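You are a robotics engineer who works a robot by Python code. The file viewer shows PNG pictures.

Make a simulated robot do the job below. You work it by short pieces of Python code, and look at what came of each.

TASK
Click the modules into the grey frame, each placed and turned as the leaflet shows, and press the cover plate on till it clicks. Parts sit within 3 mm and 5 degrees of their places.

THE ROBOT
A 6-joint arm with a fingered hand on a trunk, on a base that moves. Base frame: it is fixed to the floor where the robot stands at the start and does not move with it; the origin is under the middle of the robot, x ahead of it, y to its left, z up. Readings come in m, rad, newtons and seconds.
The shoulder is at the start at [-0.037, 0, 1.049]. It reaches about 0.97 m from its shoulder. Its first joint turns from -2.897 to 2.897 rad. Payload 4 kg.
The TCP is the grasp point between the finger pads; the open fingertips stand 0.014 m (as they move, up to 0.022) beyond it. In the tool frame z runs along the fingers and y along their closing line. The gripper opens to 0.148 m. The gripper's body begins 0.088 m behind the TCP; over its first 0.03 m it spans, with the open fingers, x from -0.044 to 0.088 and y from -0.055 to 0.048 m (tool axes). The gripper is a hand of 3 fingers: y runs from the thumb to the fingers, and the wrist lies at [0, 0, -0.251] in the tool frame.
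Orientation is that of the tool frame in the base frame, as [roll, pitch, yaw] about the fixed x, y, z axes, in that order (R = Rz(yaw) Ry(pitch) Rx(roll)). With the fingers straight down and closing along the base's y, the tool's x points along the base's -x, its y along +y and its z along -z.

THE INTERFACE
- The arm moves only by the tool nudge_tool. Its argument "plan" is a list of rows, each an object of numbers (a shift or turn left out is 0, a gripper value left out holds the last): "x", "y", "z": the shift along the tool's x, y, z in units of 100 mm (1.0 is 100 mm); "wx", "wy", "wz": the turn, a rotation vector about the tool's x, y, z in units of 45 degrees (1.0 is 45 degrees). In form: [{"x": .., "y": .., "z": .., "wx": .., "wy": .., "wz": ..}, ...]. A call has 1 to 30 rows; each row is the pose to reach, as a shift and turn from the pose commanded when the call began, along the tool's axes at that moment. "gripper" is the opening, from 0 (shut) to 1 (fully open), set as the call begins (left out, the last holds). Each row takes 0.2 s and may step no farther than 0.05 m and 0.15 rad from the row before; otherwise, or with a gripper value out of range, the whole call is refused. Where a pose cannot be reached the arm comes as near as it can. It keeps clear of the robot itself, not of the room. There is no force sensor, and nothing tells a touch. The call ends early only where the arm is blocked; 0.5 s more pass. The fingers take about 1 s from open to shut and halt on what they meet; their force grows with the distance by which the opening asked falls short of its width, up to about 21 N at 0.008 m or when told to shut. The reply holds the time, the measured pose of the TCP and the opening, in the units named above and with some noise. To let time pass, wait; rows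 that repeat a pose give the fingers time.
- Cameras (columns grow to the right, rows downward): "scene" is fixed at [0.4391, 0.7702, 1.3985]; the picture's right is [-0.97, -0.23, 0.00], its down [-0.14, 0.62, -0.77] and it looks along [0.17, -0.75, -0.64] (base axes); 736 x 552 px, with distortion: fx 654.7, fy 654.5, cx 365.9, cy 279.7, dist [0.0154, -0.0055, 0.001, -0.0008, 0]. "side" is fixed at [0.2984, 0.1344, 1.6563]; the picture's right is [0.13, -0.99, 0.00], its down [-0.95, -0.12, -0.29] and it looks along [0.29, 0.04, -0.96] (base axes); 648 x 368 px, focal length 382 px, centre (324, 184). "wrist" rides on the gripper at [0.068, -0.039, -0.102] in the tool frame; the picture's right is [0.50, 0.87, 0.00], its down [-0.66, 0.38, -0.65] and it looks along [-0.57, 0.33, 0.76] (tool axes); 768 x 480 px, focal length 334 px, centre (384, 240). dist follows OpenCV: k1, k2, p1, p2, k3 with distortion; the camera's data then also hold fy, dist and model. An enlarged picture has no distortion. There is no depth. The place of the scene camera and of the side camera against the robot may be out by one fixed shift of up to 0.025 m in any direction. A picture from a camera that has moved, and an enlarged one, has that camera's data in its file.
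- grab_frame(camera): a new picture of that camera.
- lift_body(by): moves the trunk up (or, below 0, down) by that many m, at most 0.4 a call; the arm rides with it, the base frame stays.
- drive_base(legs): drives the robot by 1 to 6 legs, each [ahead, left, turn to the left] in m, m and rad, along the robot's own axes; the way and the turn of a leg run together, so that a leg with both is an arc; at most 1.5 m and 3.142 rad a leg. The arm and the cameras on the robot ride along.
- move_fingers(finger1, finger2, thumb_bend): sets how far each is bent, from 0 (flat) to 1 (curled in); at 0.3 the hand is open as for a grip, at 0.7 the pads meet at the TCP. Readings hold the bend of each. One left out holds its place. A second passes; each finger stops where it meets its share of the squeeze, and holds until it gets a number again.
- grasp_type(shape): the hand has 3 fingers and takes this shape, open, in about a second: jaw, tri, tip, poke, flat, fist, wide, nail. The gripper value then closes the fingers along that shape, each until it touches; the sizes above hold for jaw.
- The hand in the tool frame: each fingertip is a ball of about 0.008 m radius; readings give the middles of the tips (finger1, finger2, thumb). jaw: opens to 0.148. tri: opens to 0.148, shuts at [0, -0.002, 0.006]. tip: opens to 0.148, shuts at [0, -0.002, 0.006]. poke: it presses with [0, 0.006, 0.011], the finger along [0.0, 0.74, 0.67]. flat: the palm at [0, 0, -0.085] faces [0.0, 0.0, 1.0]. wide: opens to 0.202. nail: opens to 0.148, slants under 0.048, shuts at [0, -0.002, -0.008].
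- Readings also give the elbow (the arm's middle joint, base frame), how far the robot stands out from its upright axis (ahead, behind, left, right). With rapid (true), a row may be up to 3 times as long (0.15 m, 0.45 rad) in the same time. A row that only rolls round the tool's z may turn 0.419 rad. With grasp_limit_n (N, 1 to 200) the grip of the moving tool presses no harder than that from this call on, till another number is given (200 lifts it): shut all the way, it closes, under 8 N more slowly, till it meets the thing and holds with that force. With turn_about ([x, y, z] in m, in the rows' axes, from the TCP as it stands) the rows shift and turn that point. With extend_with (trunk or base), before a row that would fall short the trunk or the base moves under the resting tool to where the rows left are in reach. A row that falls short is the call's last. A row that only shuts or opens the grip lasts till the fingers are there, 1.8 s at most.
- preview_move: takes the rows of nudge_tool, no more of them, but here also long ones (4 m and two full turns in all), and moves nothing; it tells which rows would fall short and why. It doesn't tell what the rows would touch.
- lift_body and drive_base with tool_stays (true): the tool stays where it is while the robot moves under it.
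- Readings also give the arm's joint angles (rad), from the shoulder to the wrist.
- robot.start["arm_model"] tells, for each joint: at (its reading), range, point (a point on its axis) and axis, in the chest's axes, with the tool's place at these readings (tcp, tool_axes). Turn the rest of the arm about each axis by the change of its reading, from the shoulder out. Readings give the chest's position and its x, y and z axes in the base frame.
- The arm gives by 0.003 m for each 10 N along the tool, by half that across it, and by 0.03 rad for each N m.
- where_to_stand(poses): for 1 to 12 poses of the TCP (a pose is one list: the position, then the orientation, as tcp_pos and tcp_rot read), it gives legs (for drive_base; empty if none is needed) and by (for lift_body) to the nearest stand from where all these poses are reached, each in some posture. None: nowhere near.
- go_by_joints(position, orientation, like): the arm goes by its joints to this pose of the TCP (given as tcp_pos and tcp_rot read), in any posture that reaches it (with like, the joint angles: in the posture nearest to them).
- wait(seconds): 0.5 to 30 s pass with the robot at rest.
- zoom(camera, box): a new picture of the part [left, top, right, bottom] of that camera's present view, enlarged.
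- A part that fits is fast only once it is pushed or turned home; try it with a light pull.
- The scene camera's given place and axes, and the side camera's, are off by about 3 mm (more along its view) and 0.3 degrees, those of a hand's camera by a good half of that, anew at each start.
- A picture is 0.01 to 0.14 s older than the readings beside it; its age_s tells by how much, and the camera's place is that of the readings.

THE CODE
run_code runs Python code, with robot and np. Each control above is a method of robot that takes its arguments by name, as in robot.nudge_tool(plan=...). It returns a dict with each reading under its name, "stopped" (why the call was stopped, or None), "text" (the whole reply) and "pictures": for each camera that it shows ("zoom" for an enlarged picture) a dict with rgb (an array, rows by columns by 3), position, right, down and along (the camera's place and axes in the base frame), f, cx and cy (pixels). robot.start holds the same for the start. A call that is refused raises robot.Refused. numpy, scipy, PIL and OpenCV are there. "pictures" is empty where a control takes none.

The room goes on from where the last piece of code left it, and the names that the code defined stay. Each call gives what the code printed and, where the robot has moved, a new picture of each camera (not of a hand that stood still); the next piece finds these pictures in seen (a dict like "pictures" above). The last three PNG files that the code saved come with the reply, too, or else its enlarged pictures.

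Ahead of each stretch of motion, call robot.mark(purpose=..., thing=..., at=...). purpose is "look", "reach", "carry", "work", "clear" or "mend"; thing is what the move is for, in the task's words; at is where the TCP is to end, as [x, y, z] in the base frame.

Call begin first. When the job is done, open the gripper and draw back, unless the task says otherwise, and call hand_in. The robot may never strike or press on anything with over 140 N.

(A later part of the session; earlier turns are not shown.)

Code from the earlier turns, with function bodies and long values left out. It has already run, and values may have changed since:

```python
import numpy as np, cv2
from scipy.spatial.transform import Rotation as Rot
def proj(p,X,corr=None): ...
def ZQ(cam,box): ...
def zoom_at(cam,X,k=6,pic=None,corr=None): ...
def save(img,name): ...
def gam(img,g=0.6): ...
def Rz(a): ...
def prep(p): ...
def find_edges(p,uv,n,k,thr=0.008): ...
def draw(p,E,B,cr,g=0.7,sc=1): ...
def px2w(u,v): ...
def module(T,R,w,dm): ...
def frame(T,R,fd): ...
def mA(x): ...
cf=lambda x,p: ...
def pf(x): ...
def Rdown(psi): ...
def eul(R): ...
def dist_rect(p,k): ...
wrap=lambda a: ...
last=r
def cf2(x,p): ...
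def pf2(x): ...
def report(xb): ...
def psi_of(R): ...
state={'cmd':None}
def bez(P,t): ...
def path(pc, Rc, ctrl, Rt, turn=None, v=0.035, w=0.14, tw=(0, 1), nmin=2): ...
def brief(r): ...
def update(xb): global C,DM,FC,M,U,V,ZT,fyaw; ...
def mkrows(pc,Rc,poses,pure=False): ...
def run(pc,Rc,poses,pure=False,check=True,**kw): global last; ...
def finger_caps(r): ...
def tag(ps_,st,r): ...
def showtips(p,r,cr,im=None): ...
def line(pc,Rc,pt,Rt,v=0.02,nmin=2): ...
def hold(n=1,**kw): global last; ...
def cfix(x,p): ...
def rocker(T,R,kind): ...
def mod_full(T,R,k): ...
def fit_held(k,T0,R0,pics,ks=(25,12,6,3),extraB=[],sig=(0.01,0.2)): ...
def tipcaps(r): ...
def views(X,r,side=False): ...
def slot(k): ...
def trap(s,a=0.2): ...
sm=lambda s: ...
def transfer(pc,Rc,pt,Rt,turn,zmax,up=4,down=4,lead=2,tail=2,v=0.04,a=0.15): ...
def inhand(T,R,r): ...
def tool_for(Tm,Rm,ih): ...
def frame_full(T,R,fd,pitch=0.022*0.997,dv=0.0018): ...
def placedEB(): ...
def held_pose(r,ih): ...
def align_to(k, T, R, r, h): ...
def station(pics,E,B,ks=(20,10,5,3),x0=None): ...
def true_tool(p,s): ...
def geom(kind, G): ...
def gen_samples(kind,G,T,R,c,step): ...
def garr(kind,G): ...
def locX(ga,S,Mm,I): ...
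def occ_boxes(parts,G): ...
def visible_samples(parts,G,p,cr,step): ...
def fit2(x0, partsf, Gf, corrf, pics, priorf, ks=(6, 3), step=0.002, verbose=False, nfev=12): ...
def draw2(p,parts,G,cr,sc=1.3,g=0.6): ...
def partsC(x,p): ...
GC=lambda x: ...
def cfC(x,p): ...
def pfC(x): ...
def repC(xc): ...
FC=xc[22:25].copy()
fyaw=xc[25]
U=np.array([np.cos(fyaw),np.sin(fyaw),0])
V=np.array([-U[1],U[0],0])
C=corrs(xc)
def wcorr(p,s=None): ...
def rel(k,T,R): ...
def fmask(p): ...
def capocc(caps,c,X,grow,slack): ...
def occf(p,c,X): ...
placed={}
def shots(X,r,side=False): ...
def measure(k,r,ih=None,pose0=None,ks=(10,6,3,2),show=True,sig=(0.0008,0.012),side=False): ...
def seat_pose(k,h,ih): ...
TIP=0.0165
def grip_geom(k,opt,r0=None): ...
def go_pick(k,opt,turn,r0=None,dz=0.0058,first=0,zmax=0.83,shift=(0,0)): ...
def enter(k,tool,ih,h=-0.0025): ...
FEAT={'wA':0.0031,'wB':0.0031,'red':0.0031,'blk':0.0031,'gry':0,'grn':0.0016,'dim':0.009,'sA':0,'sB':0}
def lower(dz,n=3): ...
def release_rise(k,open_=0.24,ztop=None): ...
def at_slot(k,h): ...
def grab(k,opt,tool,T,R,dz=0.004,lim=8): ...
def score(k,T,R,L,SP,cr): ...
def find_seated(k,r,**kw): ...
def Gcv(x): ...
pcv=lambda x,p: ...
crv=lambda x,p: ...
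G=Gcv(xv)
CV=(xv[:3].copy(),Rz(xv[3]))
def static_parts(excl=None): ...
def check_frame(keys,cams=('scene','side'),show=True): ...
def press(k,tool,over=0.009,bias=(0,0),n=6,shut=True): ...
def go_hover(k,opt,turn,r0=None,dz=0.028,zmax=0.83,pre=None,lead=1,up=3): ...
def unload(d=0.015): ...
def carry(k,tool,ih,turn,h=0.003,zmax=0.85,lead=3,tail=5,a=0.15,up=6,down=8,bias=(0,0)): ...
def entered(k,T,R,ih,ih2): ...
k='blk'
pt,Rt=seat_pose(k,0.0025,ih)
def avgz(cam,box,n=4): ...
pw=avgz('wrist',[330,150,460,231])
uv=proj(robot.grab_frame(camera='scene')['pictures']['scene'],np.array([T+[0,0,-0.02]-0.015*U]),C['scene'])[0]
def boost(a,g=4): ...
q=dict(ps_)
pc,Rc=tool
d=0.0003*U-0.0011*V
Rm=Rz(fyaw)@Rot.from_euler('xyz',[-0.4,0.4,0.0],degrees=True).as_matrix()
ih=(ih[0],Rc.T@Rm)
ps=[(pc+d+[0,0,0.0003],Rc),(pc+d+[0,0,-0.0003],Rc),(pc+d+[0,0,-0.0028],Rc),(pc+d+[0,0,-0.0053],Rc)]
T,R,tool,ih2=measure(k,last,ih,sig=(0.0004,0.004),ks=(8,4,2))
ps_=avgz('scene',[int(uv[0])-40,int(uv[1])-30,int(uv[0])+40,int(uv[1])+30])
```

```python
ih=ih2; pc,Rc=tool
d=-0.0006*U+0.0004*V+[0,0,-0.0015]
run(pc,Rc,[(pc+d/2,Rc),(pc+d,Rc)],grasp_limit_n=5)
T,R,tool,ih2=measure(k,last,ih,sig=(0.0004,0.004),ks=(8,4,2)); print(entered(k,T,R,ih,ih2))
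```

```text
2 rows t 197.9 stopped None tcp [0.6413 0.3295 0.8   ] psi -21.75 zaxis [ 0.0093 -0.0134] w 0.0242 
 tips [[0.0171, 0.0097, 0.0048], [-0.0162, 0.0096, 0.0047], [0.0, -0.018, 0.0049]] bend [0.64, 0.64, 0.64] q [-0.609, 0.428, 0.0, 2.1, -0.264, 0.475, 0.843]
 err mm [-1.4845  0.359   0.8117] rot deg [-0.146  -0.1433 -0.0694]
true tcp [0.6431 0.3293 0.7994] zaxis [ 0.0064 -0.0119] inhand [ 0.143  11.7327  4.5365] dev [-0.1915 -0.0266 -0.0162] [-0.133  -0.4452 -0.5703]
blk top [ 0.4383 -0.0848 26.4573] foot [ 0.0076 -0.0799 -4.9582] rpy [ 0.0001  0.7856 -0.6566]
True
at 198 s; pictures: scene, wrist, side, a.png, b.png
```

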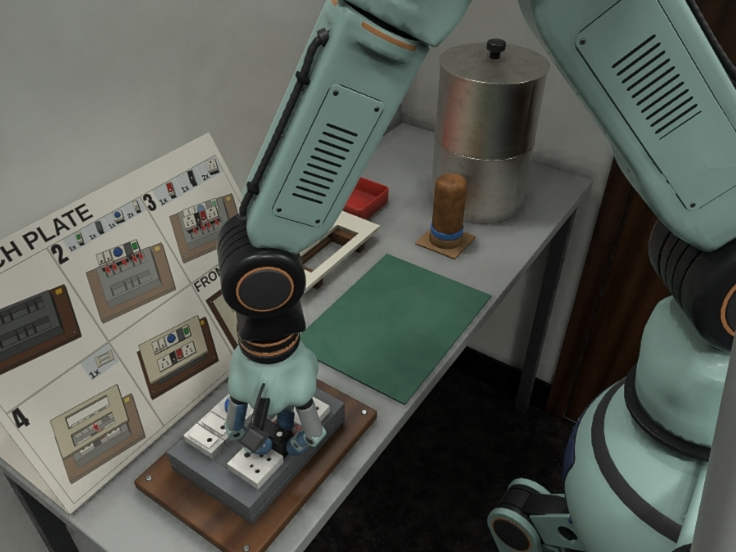

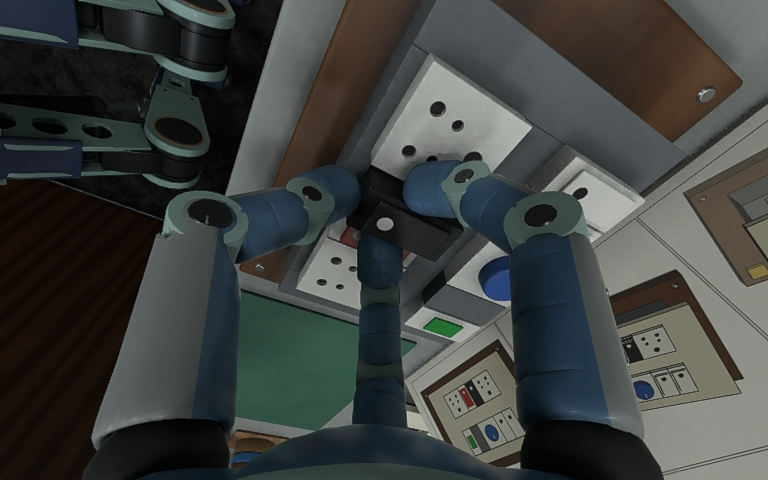

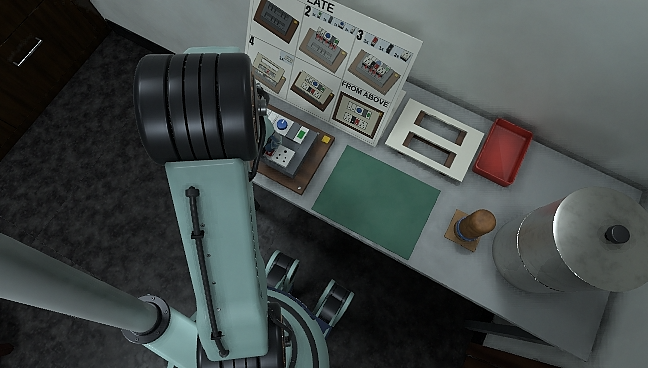

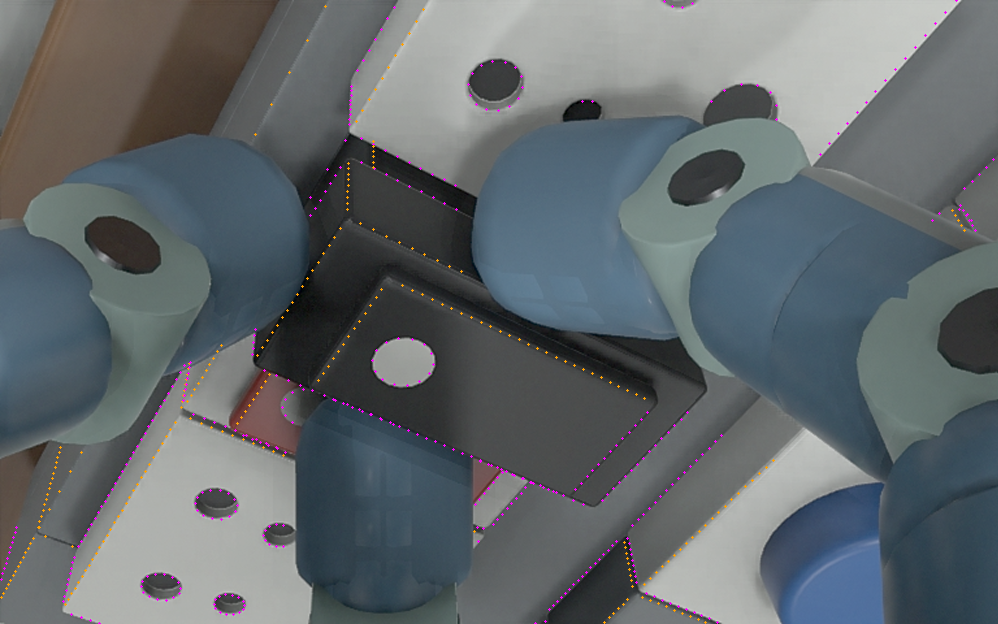

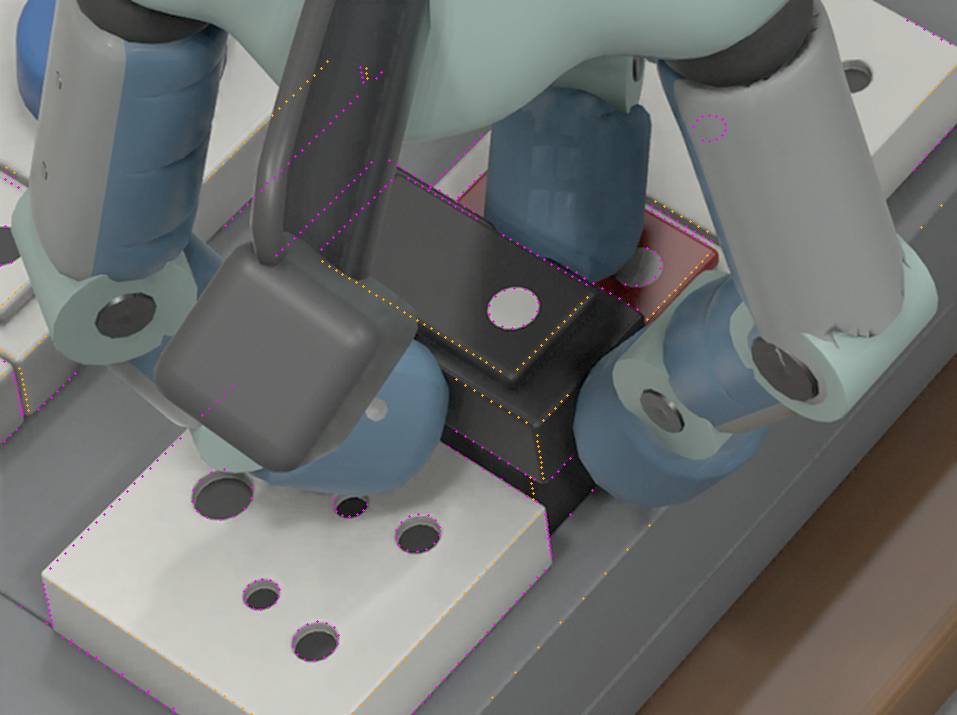

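```python
state['cmd']=tool
release_rise(k,open_=0.23,ztop=FC[2]+0.0265+FEAT[k])
T,R,tool,_=find_seated(k,last)
```

```text
5 rows t 200.0 stopped None tcp [0.6508 0.3254 0.8182] psi -21.65 zaxis [0.0039 0.0028] w 0.0325 
 tips [[0.0206, 0.0117, 0.0061], [-0.0206, 0.0123, 0.0058], [-0.0003, -0.0234, 0.0059]] bend [0.61, 0.61, 0.61] q [-0.588, 0.394, 0.0, 2.066, -0.194, 0.534, 0.756]
 err mm [-2.8568  0.131  -1.4221] rot deg [ 0.1581 -0.2227  0.0862]
best h 0.02479999999999999 [0.12 0.16 0.14 0.22 0.21 0.22 0.2  0.15 0.14 0.21 0.29 0.31 0.28 0.49 0.46 0.38 0.3  0.29 0.26 0.21 0.19]
true tcp [0.6528 0.3254 0.8194] zaxis [0.002 0.004] inhand [ 0.8039  1.7396 23.5683] dev [1.144  0.3321 2.4911] [ 3.854   0.109  -0.0335]
blk top [ 0.9441  0.7264 27.2911] foot [ 0.1191  2.6712 -4.0562] rpy [3.5493 1.5067 0.0132]
at 200 s; pictures: scene, wrist, side, a.png, b.png
```

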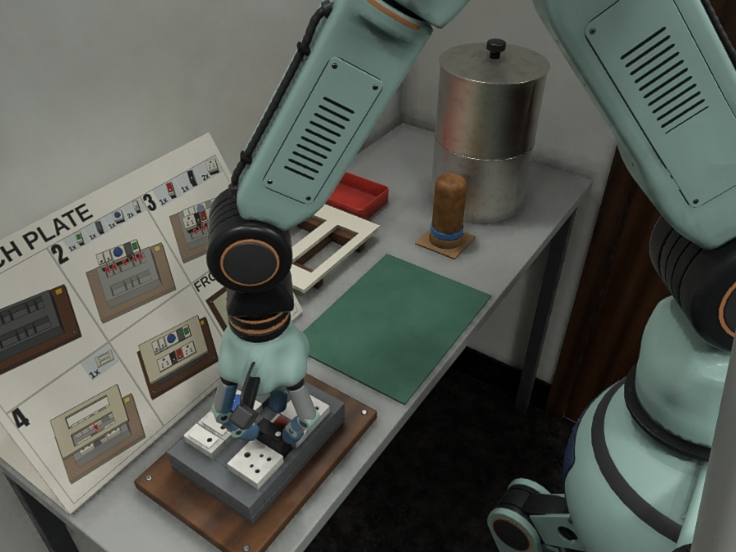

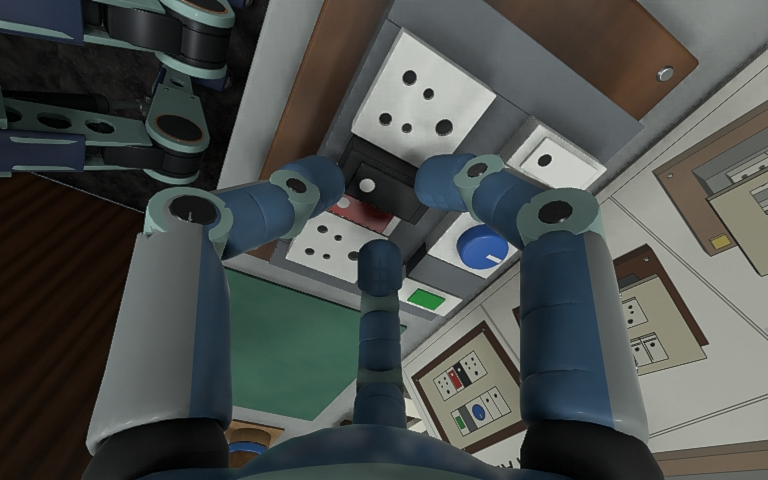

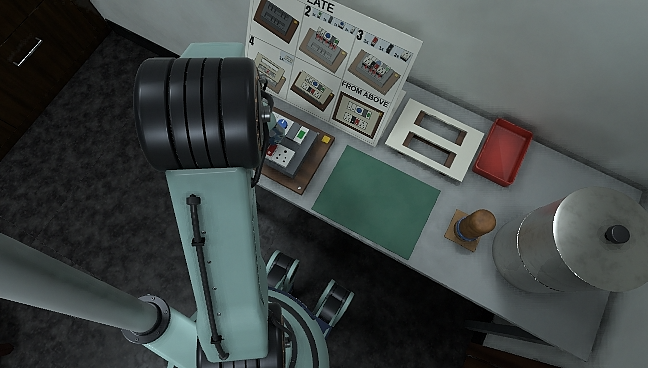

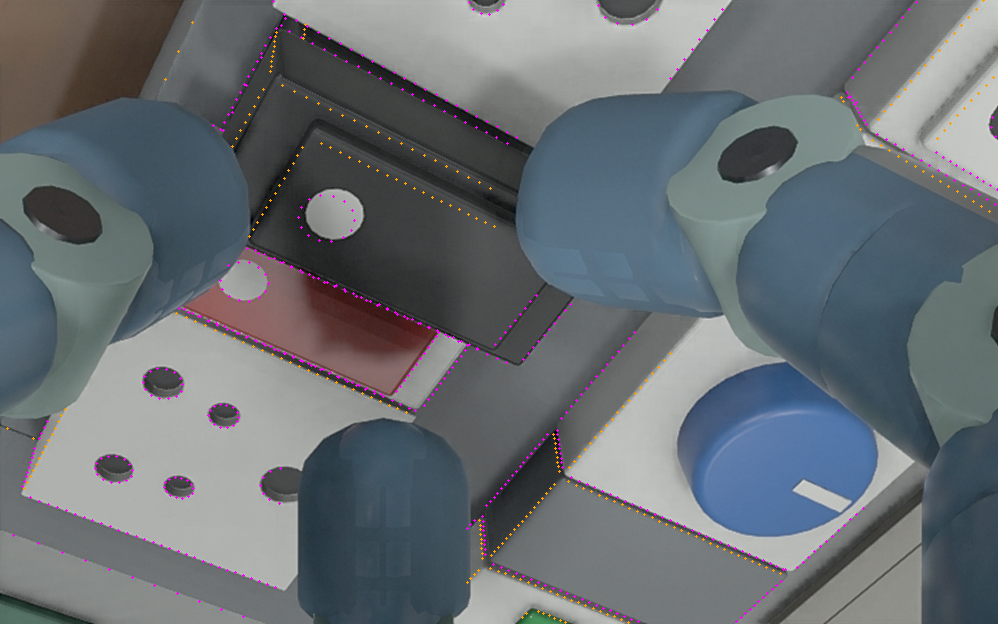

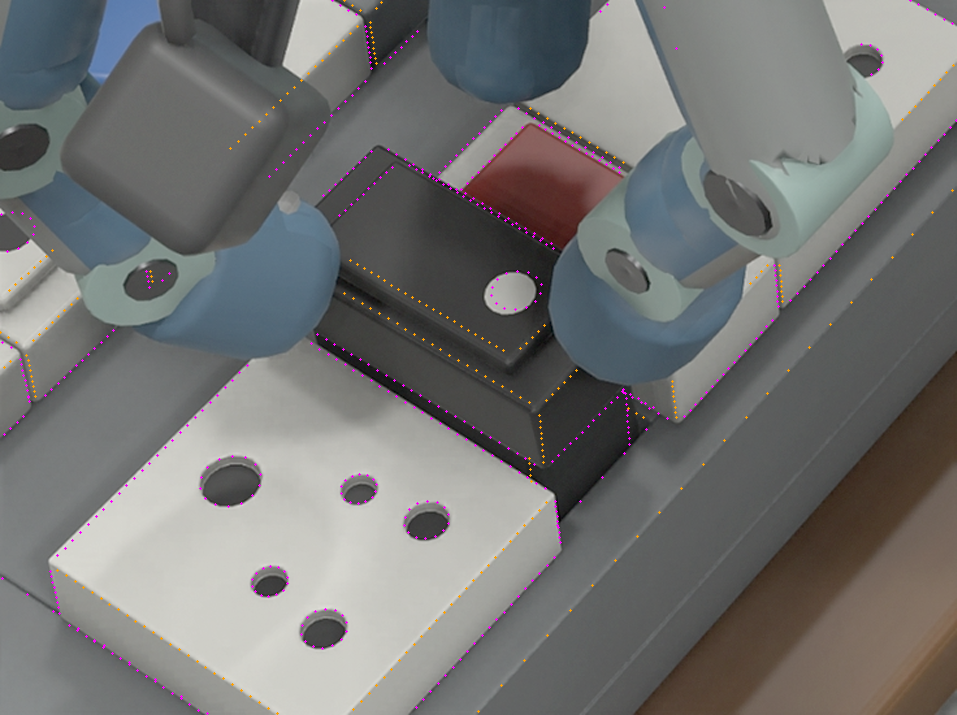

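```python
for roll in (-2,-4):
    Rm=Rz(fyaw)@Rot.from_euler('xyz',[roll,1,0],degrees=True).as_matrix()
    T0=slot(k)+[0,0,-0.0025]+Rm@np.array([0,0,0.029])
    T,R,tool,_=measure(k,last,pose0=(T0,Rm),sig=(0.001,0.015),ks=(8,5,3,2))
```

```text
true tcp [0.6528 0.3254 0.8193] zaxis [0.0025 0.0037] inhand [ 1.2376  1.886  23.5961] dev [ 0.5749 -0.0832  0.7582] [ 2.1112  1.2618 -0.8342]
blk top [ 1.0715  1.1442 27.2361] foot [-0.5518  0.8885 -4.1393] rpy [-0.5067  2.9551 -0.7828]
true tcp [0.6528 0.3254 0.8194] zaxis [0.0025 0.0039] inhand [ 1.2818  1.8531 23.5587] dev [ 0.2023 -0.9689  0.8638] [ 3.7678  0.3885 -0.6981]
blk top [ 1.0466  1.1945 27.2887] foot [-0.466   0.8588 -4.0915] rpy [-0.6406  2.7533 -0.5883]
at 200 s; pictures: a.png, b.png
```

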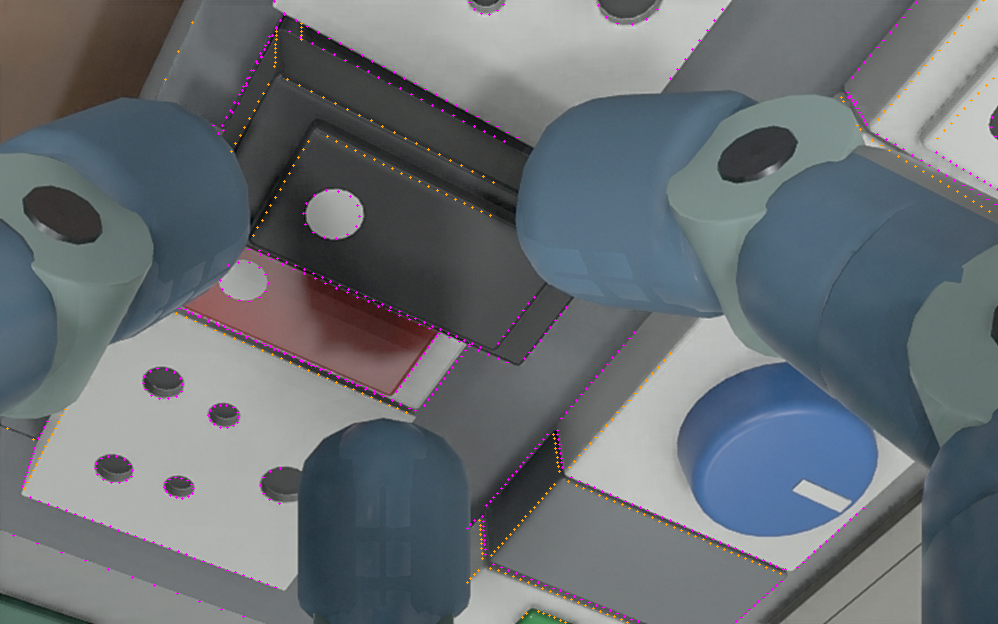

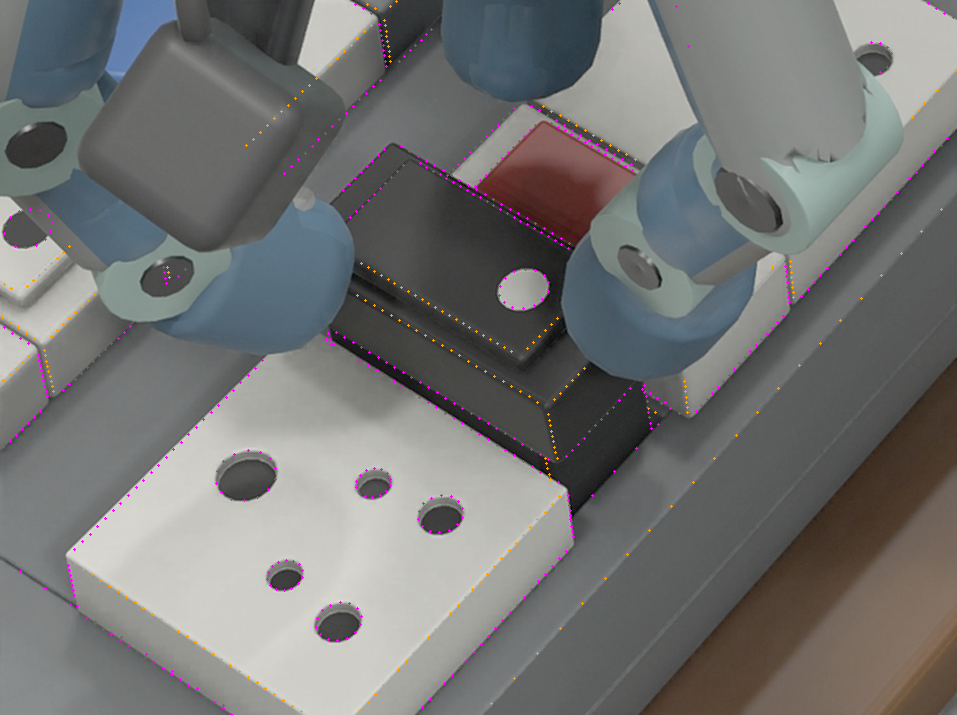

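```python
hold(gripper=0.0,grasp_limit_n=200)
pc,Rc=tool; print(Rz(fyaw).T@(pc-slot(k))*1000)
zt=FC[2]+0.0272+FEAT[k]+TIP; Rt=Rdown(psi_of(Rc))
p0=np.r_[(slot(k)+0.0002*U+0.0005*V)[:2],zt+0.0012]
dd=-0.0009*U-0.0011*V
ps=[(p0,Rt),(p0+[0,0,-0.0016],Rt),(p0+0.6*dd+[0,0,-0.0028],Rt),(p0+dd+[0,0,-0.0038],Rt)]
run(pc,Rc,ps)
Rm=Rz(fyaw)@Rot.from_euler('xyz',[0,1,0],degrees=True).as_matrix()
T,R,tool,_=measure(k,last,pose0=(slot(k)+[0,0,0.0248]+0.0004*U+0.0003*V,Rm),sig=(0.001,0.015),ks=(10,6,3,2))
```

```text
t 201.7 stopped None tcp [0.6508 0.3255 0.8182] psi -21.65 zaxis [0.0039 0.0028] w 0.0 
 tips [[0.0071, 0.0045, 0.0068], [-0.0059, 0.004, 0.0083], [0.0004, -0.0061, 0.0069]] bend [0.69, 0.69, 0.7] q [-0.59, 0.394, 0.0, 2.068, -0.195, 0.532, 0.757]
[-0.8353 -0.1821 50.8398]
4 rows t 202.9 stopped None tcp [0.651  0.3258 0.8137] psi -21.70 zaxis [-0.0042 -0.0091] w 0.0 
 tips [[0.0057, 0.0037, 0.0055], [-0.0045, 0.0039, 0.0069], [0.0004, -0.0044, 0.0064]] bend [0.71, 0.7, 0.7] q [-0.592, 0.412, 0.0, 2.061, -0.215, 0.534, 0.778]
 err mm [-1.7862  0.8345  0.9779] rot deg [-0.5197  0.2435  0.024 ]
true tcp [0.6528 0.3251 0.8136] zaxis [-0.0021 -0.006 ] inhand [ 1.97    1.1909 20.6847] dev [ 0.4301  0.9663 -0.3745] [-1.4311  0.8268 -1.0063]
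blk top [ 0.4482  1.3566 24.4255] foot [-0.2439  0.4717 -6.9728] rpy [-1.6365  1.2333 -1.0383]
at 203 s; pictures: scene, wrist, side, a.png, b.png
```

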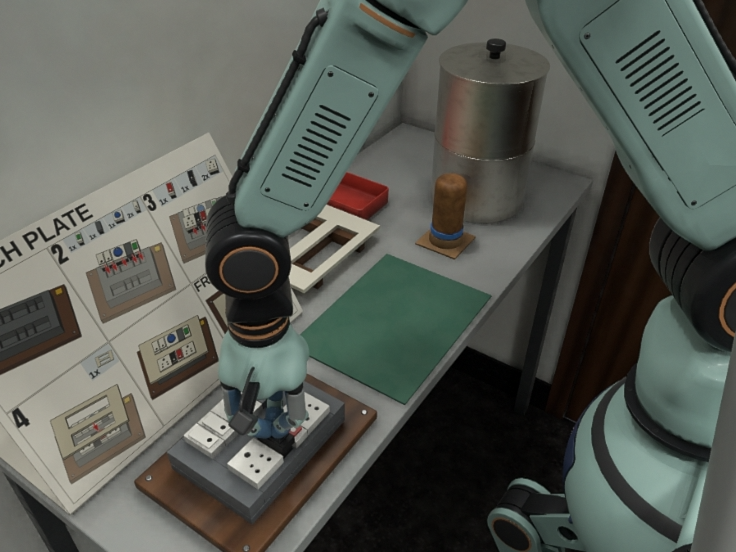

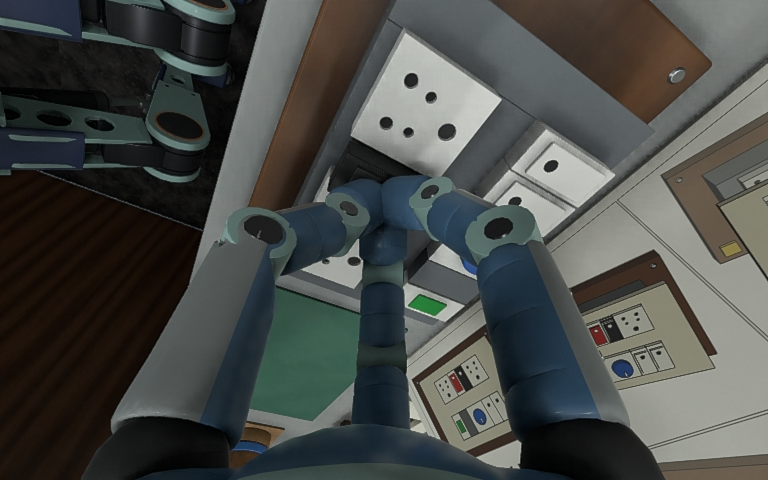

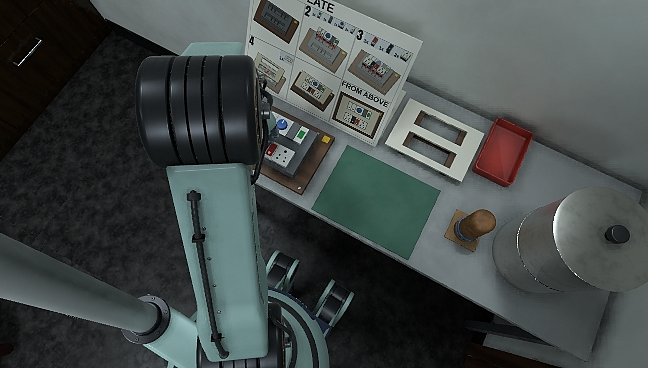

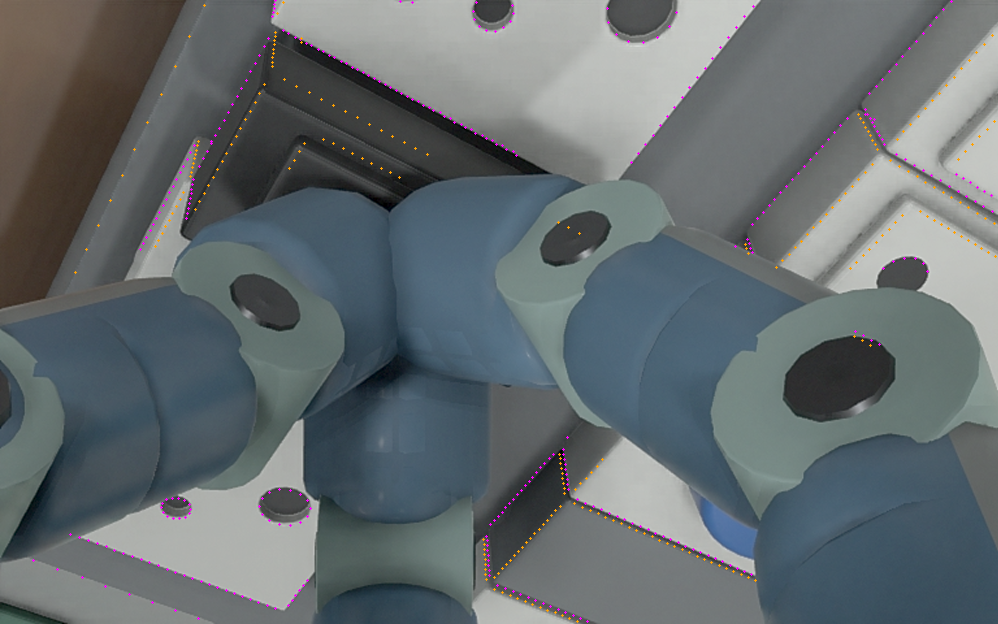

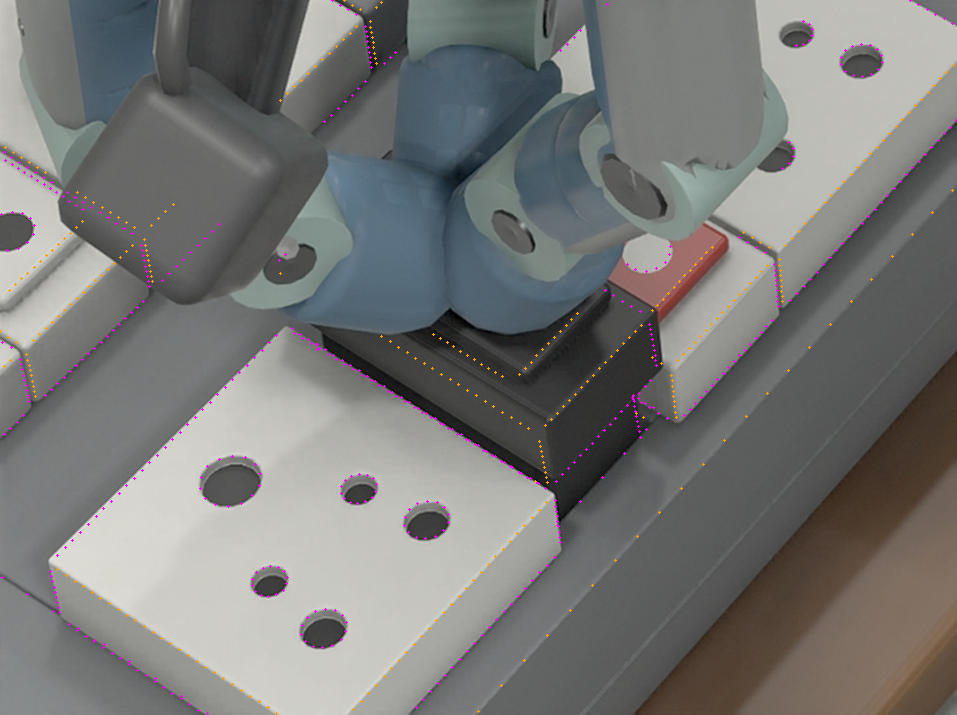

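```python
state['cmd']=tool
lower(0.007,3)
T,R,tool,_=measure(k,last,pose0=(slot(k)+[0,0,0.018],Rz(fyaw)),sig=(0.001,0.01),ks=(6,3,2))
```

```text
3 rows t 203.8 stopped None tcp [0.6515 0.3255 0.8067] psi -21.70 zaxis [-0.0042 -0.0091] w 0.0 
 tips [[0.0057, 0.0037, 0.0055], [-0.0045, 0.0039, 0.0069], [0.0004, -0.0044, 0.0064]] bend [0.71, 0.7, 0.7] q [-0.59, 0.424, 0.0, 2.061, -0.22, 0.52, 0.782]
 err mm [-1.2775  0.3954  0.0558] rot deg [-0.1736  0.121   0.0255]
true tcp [0.6528 0.3247 0.8075] zaxis [-0.003  -0.0066] inhand [ 0.4174  1.0566 22.6729] dev [ 0.2455 -0.7093 -1.6962] [-0.7873 -0.4966 -0.8146]
blk top [ 0.4872 -0.5709 16.3038] foot [  0.896   -0.8765 -15.1105] rpy [-0.5467 -0.7534 -0.811 ]
at 204 s; pictures: scene, wrist, side, a.png, b.png
```

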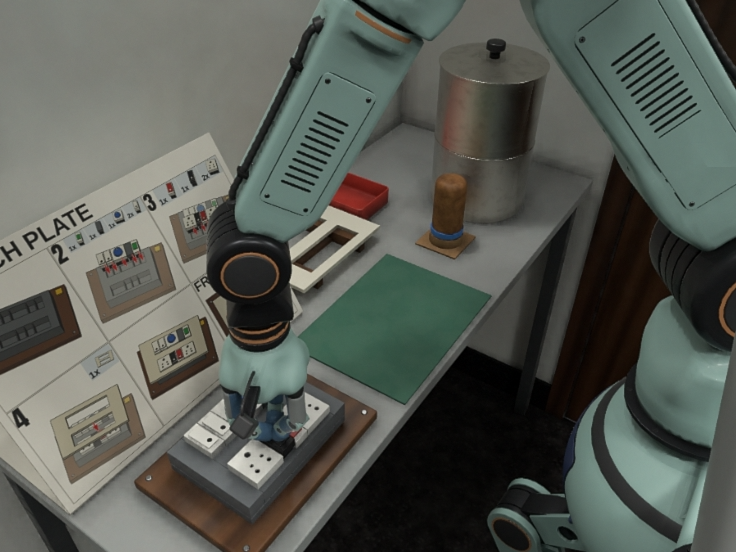

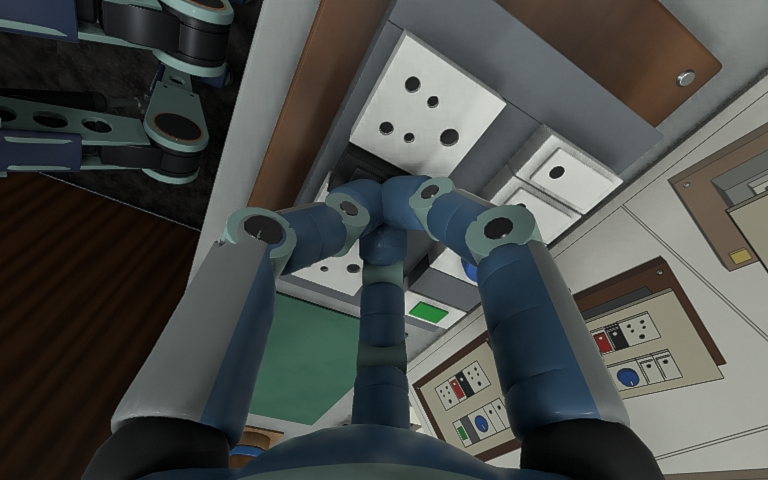

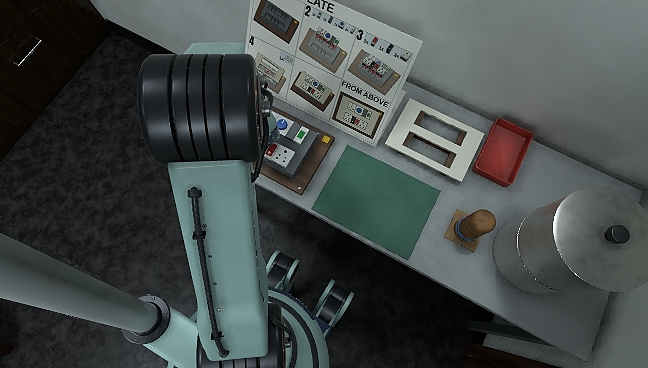

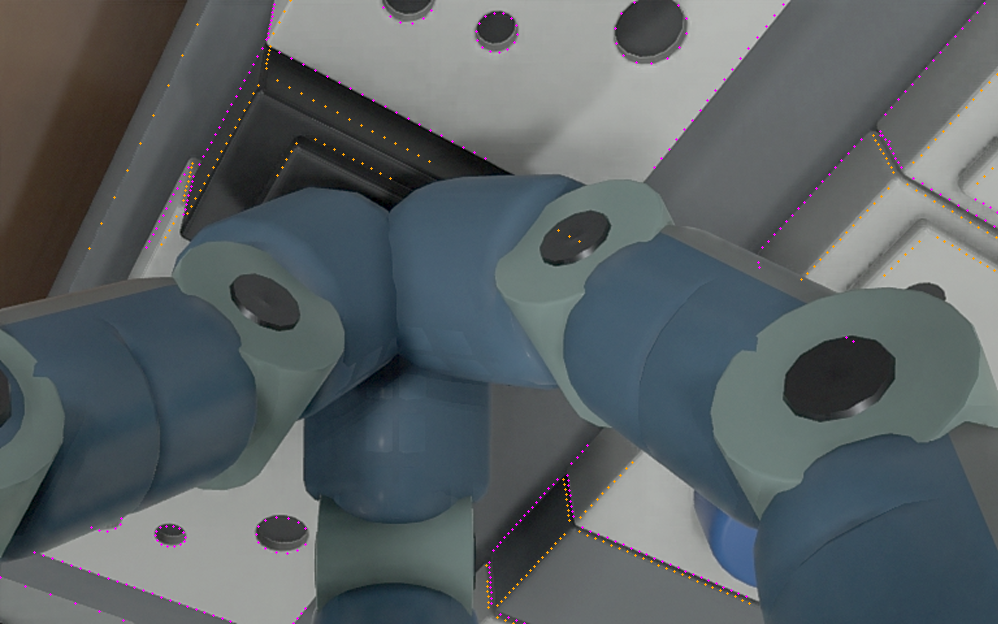

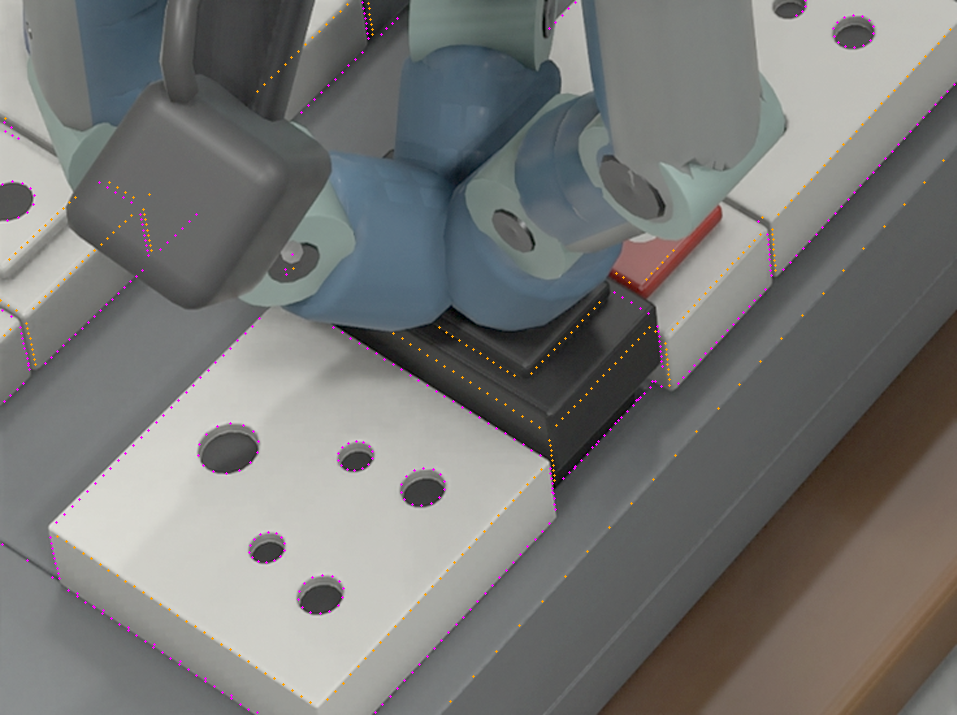

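```python
state['cmd']=tool
lower(tool[0][2]-(FC[2]+G['hh']+FEAT[k]+TIP-0.0095),6)
T,R,tool,_=measure(k,last,pose0=at_slot(k,G['hh']+0.0003),sig=(0.0006,0.01),ks=(6,3,2)); print('top from tcp',(tool[0][2]-FC[2]-FEAT[k]-TIP)*1000)
```

```text
6 rows t 205.2 stopped None tcp [0.6515 0.3242 0.7987] psi -21.82 zaxis [ 0.0009 -0.0101] w 0.0 
 tips [[0.0064, 0.0031, 0.0054], [-0.004, 0.0048, 0.0064], [0.0004, -0.0044, 0.0064]] bend [0.71, 0.71, 0.7] q [-0.59, 0.447, 0.0, 2.058, -0.23, 0.503, 0.792]
 err mm [-1.3341 -0.5132  8.3144] rot deg [-0.1985 -0.2247 -0.0655]
true tcp [0.6532 0.3248 0.7999] zaxis [-0.0004 -0.0071] inhand [ 0.9224  0.526  19.5146] dev [ 0.3503  0.087  -0.1993] [ 0.0934  0.4792 -0.4822]
blk top [ 0.2945  0.2088 11.8642] foot [  0.0309   0.1618 -19.5531] rpy [-0.0898  0.4799 -0.4826]
top from tcp 11.783270173285795
at 205 s; pictures: scene, wrist, side, a.png, b.png
```

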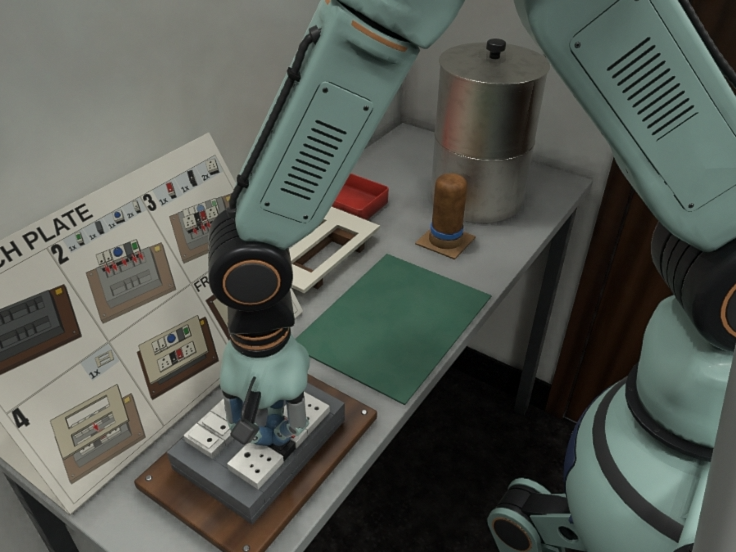

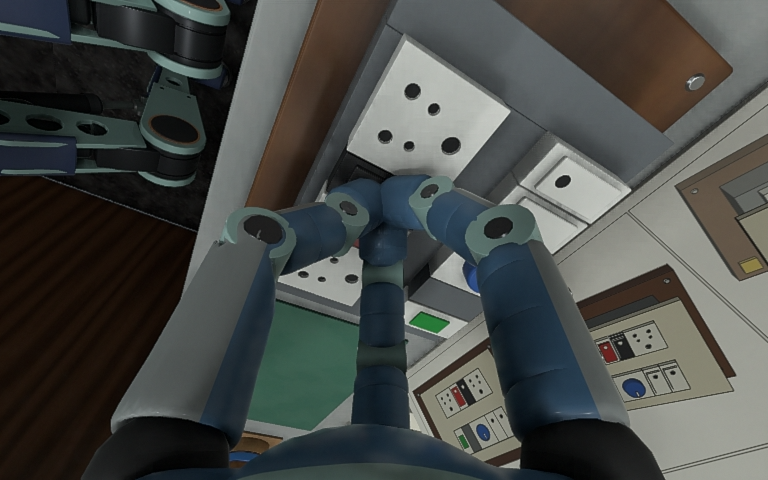

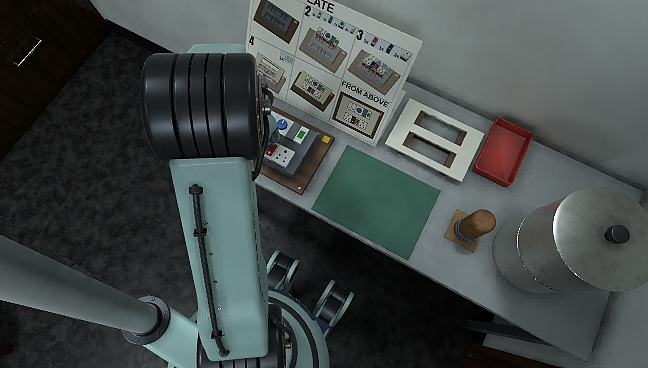

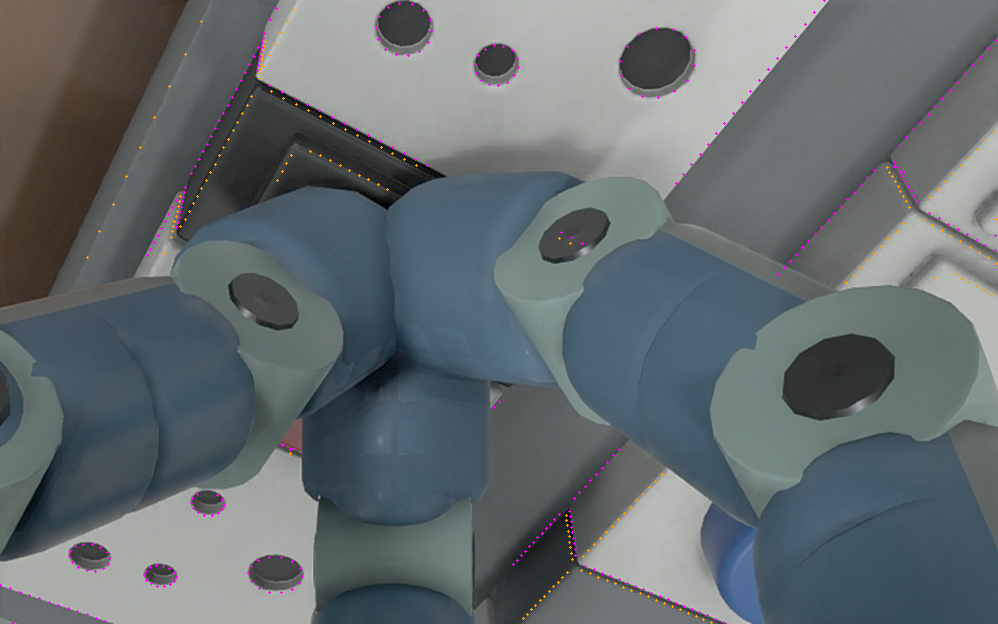

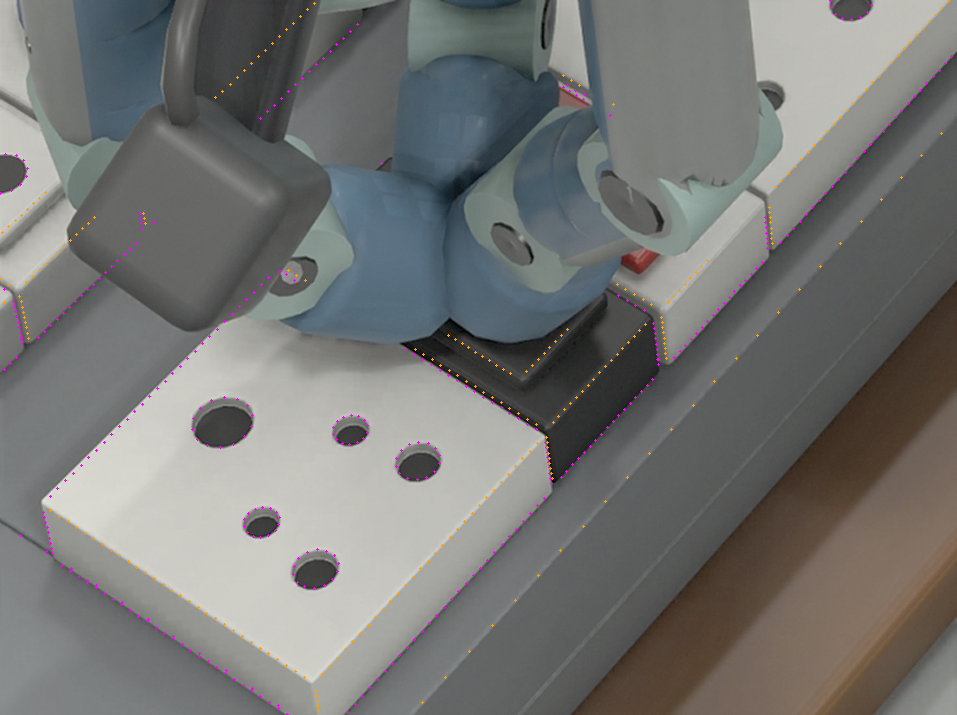

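```python
placed['blk']=at_slot('blk',G['hh']+0.0002)
print(G)
save(gam(zoom_at('side',CV[0]-0.03*V,4)['rgb'],0.7),'a'); save(gam(zoom_at('scene',CV[0],4.5)['rgb'],0.7),'b')
```

```text
{'fa': np.float64(0.06385251183795085), 'fb': np.float64(0.08783537426011921), 'ro': np.float64(0.03497651845790679), 'pl': np.float64(0.03883427079574772), 'rw': np.float64(0.06505214636341375), 'dv': np.float64(0.0020045275739299373), 'pitch': np.float64(0.022020993553121666), 'frho': np.float64(0.00019845956126433493), 'L': np.float64(0.04492907423335985), 'W': np.float64(0.021327423728294718), 'hh': np.float64(0.011763508191188458), 'l': np.float64(0.037380740855425226), 'w': np.float64(0.018537471040814293), 'H': np.float64(0.03141842602383587), 'rho': np.float64(0.00045632977541794405), 'rl': np.float64(0.032949801421073344), 'rw_': np.float64(0.016460078917170818), 'rh': np.float64(0.0031156290409120745), 'dx': np.float64(0.010013284387633565), 'dr': np.float64(0.003099635311739556), 'gl': np.float64(0.02187560276531141), 'gw': np.float64(0.01399529035081932), 'gh': np.float64(0.0015831659211443696), 's1x': np.float64(0.012001565369353985), 's1r': np.float64(0.003750921005820103), 's2x': np.float64(0.01193570343064049), 's2y': np.float64(0.009485989987432096), 's2r': np.float64(0.0027518429838851825), 's3x': np.float64(0.0019509564400519838), 's3y': np.float64(0.008196417393606298), 's3r': np.float64(0.0021728542439253674), 'ca': np.float64(0.07534318125691765), 'cb': np.float64(0.10714865743990512), 'cpl': np.float64(0.04642961365213062), 'crw': np.float64(0.06679399050092347), 'ct': np.float64(0.00694340800419213), 'crho': np.float64(5.120214171757145e-05)}
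at 205 s; pictures: a.png, b.png
```

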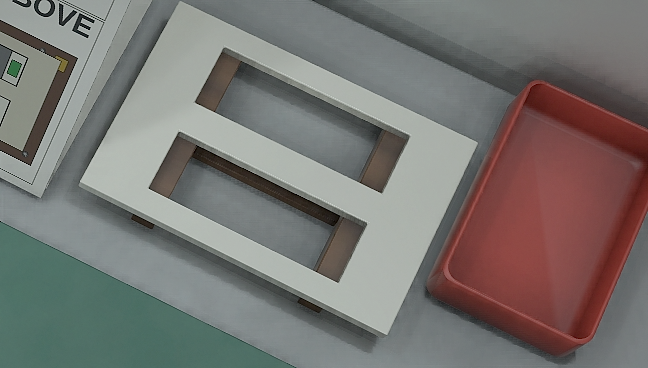

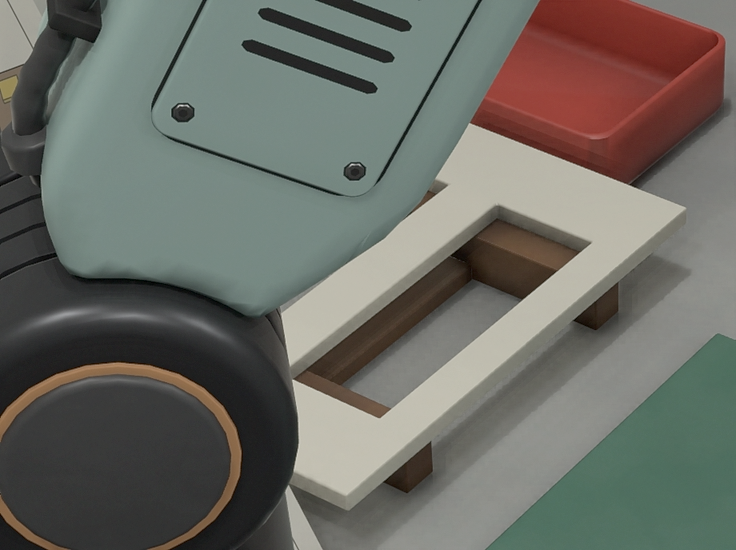

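```python
TU=np.array([0.9314,-0.364,0]); TV=np.array([0.364,0.9314,0])
def tb(u,v,z): return u*TU+v*TV+np.array([0,0,z])
def d_leaf(P):
    P=np.atleast_2d(P); u,v,z=P@TU,P@TV,P[:,2]
    a=np.array([0.64,0.72]); b=np.array([0.79,0.985]); q=np.c_[u,z]; t=np.clip((q-a)@(b-a)/((b-a)@(b-a)),0,1)
    return np.hypot(np.linalg.norm(q-(a+t[:,None]*(b-a)),axis=1),np.maximum(0.302-v,0))
def d_pestle(P):
    P=np.atleast_2d(P); return np.hypot(np.maximum(np.linalg.norm(P[:,:2]-[0.519,-0.193],axis=1)-0.027,0),np.maximum(P[:,2]-0.85,0))
def hand_pts(r):
    P=[];Rr=[]
    for a in (np.pi/6,5*np.pi/6,-np.pi/2):
        e=np.array([np.cos(a),np.sin(a),0])
        for rr,z in ((r,0.006),(max(r,0.5*r+0.035),-0.02),(0.5*r+0.035,-0.045),(0.05,-0.085)): P.append(e*rr+[0,0,z]); Rr.append(0.013)
    P+=[[0,0,-0.12],[0,0,-0.18],[0,0,-0.25],[0.075,-0.043,-0.105]]; Rr+=[0.06,0.05,0.06,0.025]
    return np.array(P,float),np.array(Rr)
def clear(ps,r,extra=None):
    P,Rr=hand_pts(r)
    if extra is not None: P=np.r_[P,extra]; Rr=np.r_[Rr,np.zeros(len(extra))]
    out=[]
    for p,R in ps:
        X=P@R.T+p; out.append([(d_leaf(X)-Rr).min(),(d_pestle(X)-Rr).min(),(0.864-X@TU-Rr).min(),p@TU,p@TV,p[2]])
    return (np.array(out)*1000).round(0)
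print(CV[0],np.degrees(np.arctan2(CV[1][1,0],CV[1][0,0])))
cyaw=np.arctan2(CV[1][1,0],CV[1][0,0]); CU,CVv=CV[1][:,0],CV[1][:,1]
pg=CV[0]+0.050*CU-0.029*CVv; ph=pg+[0,0,0.028]
pc,Rc=state['cmd']; p1=pc+[0,0,0.019]
ps=[(p1,Rc)]+path(p1,Rc,[p1+[0,0,0.05],tb(0.50,0.25,0.85),tb(0.62,0.13,0.83),ph+[0,0,0.05],ph],Rdown(cyaw),v=0.042)
print(len(ps)); print(clear(ps,0.08))
print(robot.preview_move(plan=mkrows(pc,Rc,ps+[(pg+[0,0,0.006],Rdown(cyaw))]))['text'])
```

```text
[ 0.7441 -0.1039  0.7481] -21.554868140263327
26
[[123. 422. 314. 490. 540. 809.]
 [125. 421. 314. 490. 539. 813.]
 [128. 418. 314. 490. 536. 818.]
 [130. 410. 313. 491. 528. 824.]
 [131. 397. 312. 492. 515. 829.]
 [132. 378. 310. 494. 496. 834.]
 [130. 353. 306. 498. 471. 838.]
 [127. 323. 300. 504. 441. 841.]
 [120. 289. 292. 512. 407. 842.]
 [111. 252. 280. 524. 371. 843.]
 [ 98. 216. 266. 538. 333. 843.]
 [ 82. 182. 248. 556. 297. 841.]
 [ 62. 155. 227. 577. 263. 839.]
 [ 41. 136. 204. 600. 233. 836.]
 [ 27. 130. 179. 625. 207. 833.]
 [ 34. 134. 153. 651. 187. 829.]
 [ 49. 128. 128. 676. 171. 825.]
 [ 65. 125. 104. 700. 160. 820.]
 [ 73. 129.  82. 722. 152. 815.]
 [ 66. 135.  64. 740. 148. 809.]
 [ 61. 143.  49. 755. 146. 803.]
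 [ 59. 150.  37. 767. 145. 797.]
 [ 57. 155.  30. 774. 145. 791.]
 [ 57. 159.  26. 778. 145. 785.]
 [ 57. 160.  24. 780. 145. 780.]
 [ 57. 160.  23. 781. 145. 776.]]
every row is in reach
fingertips at the last pose, as now bent (base frame): [[0.785, -0.144, 0.747], [0.783, -0.153, 0.746], [0.776, -0.146, 0.746]]
at 205 s; pictures: scene, wrist, side
```

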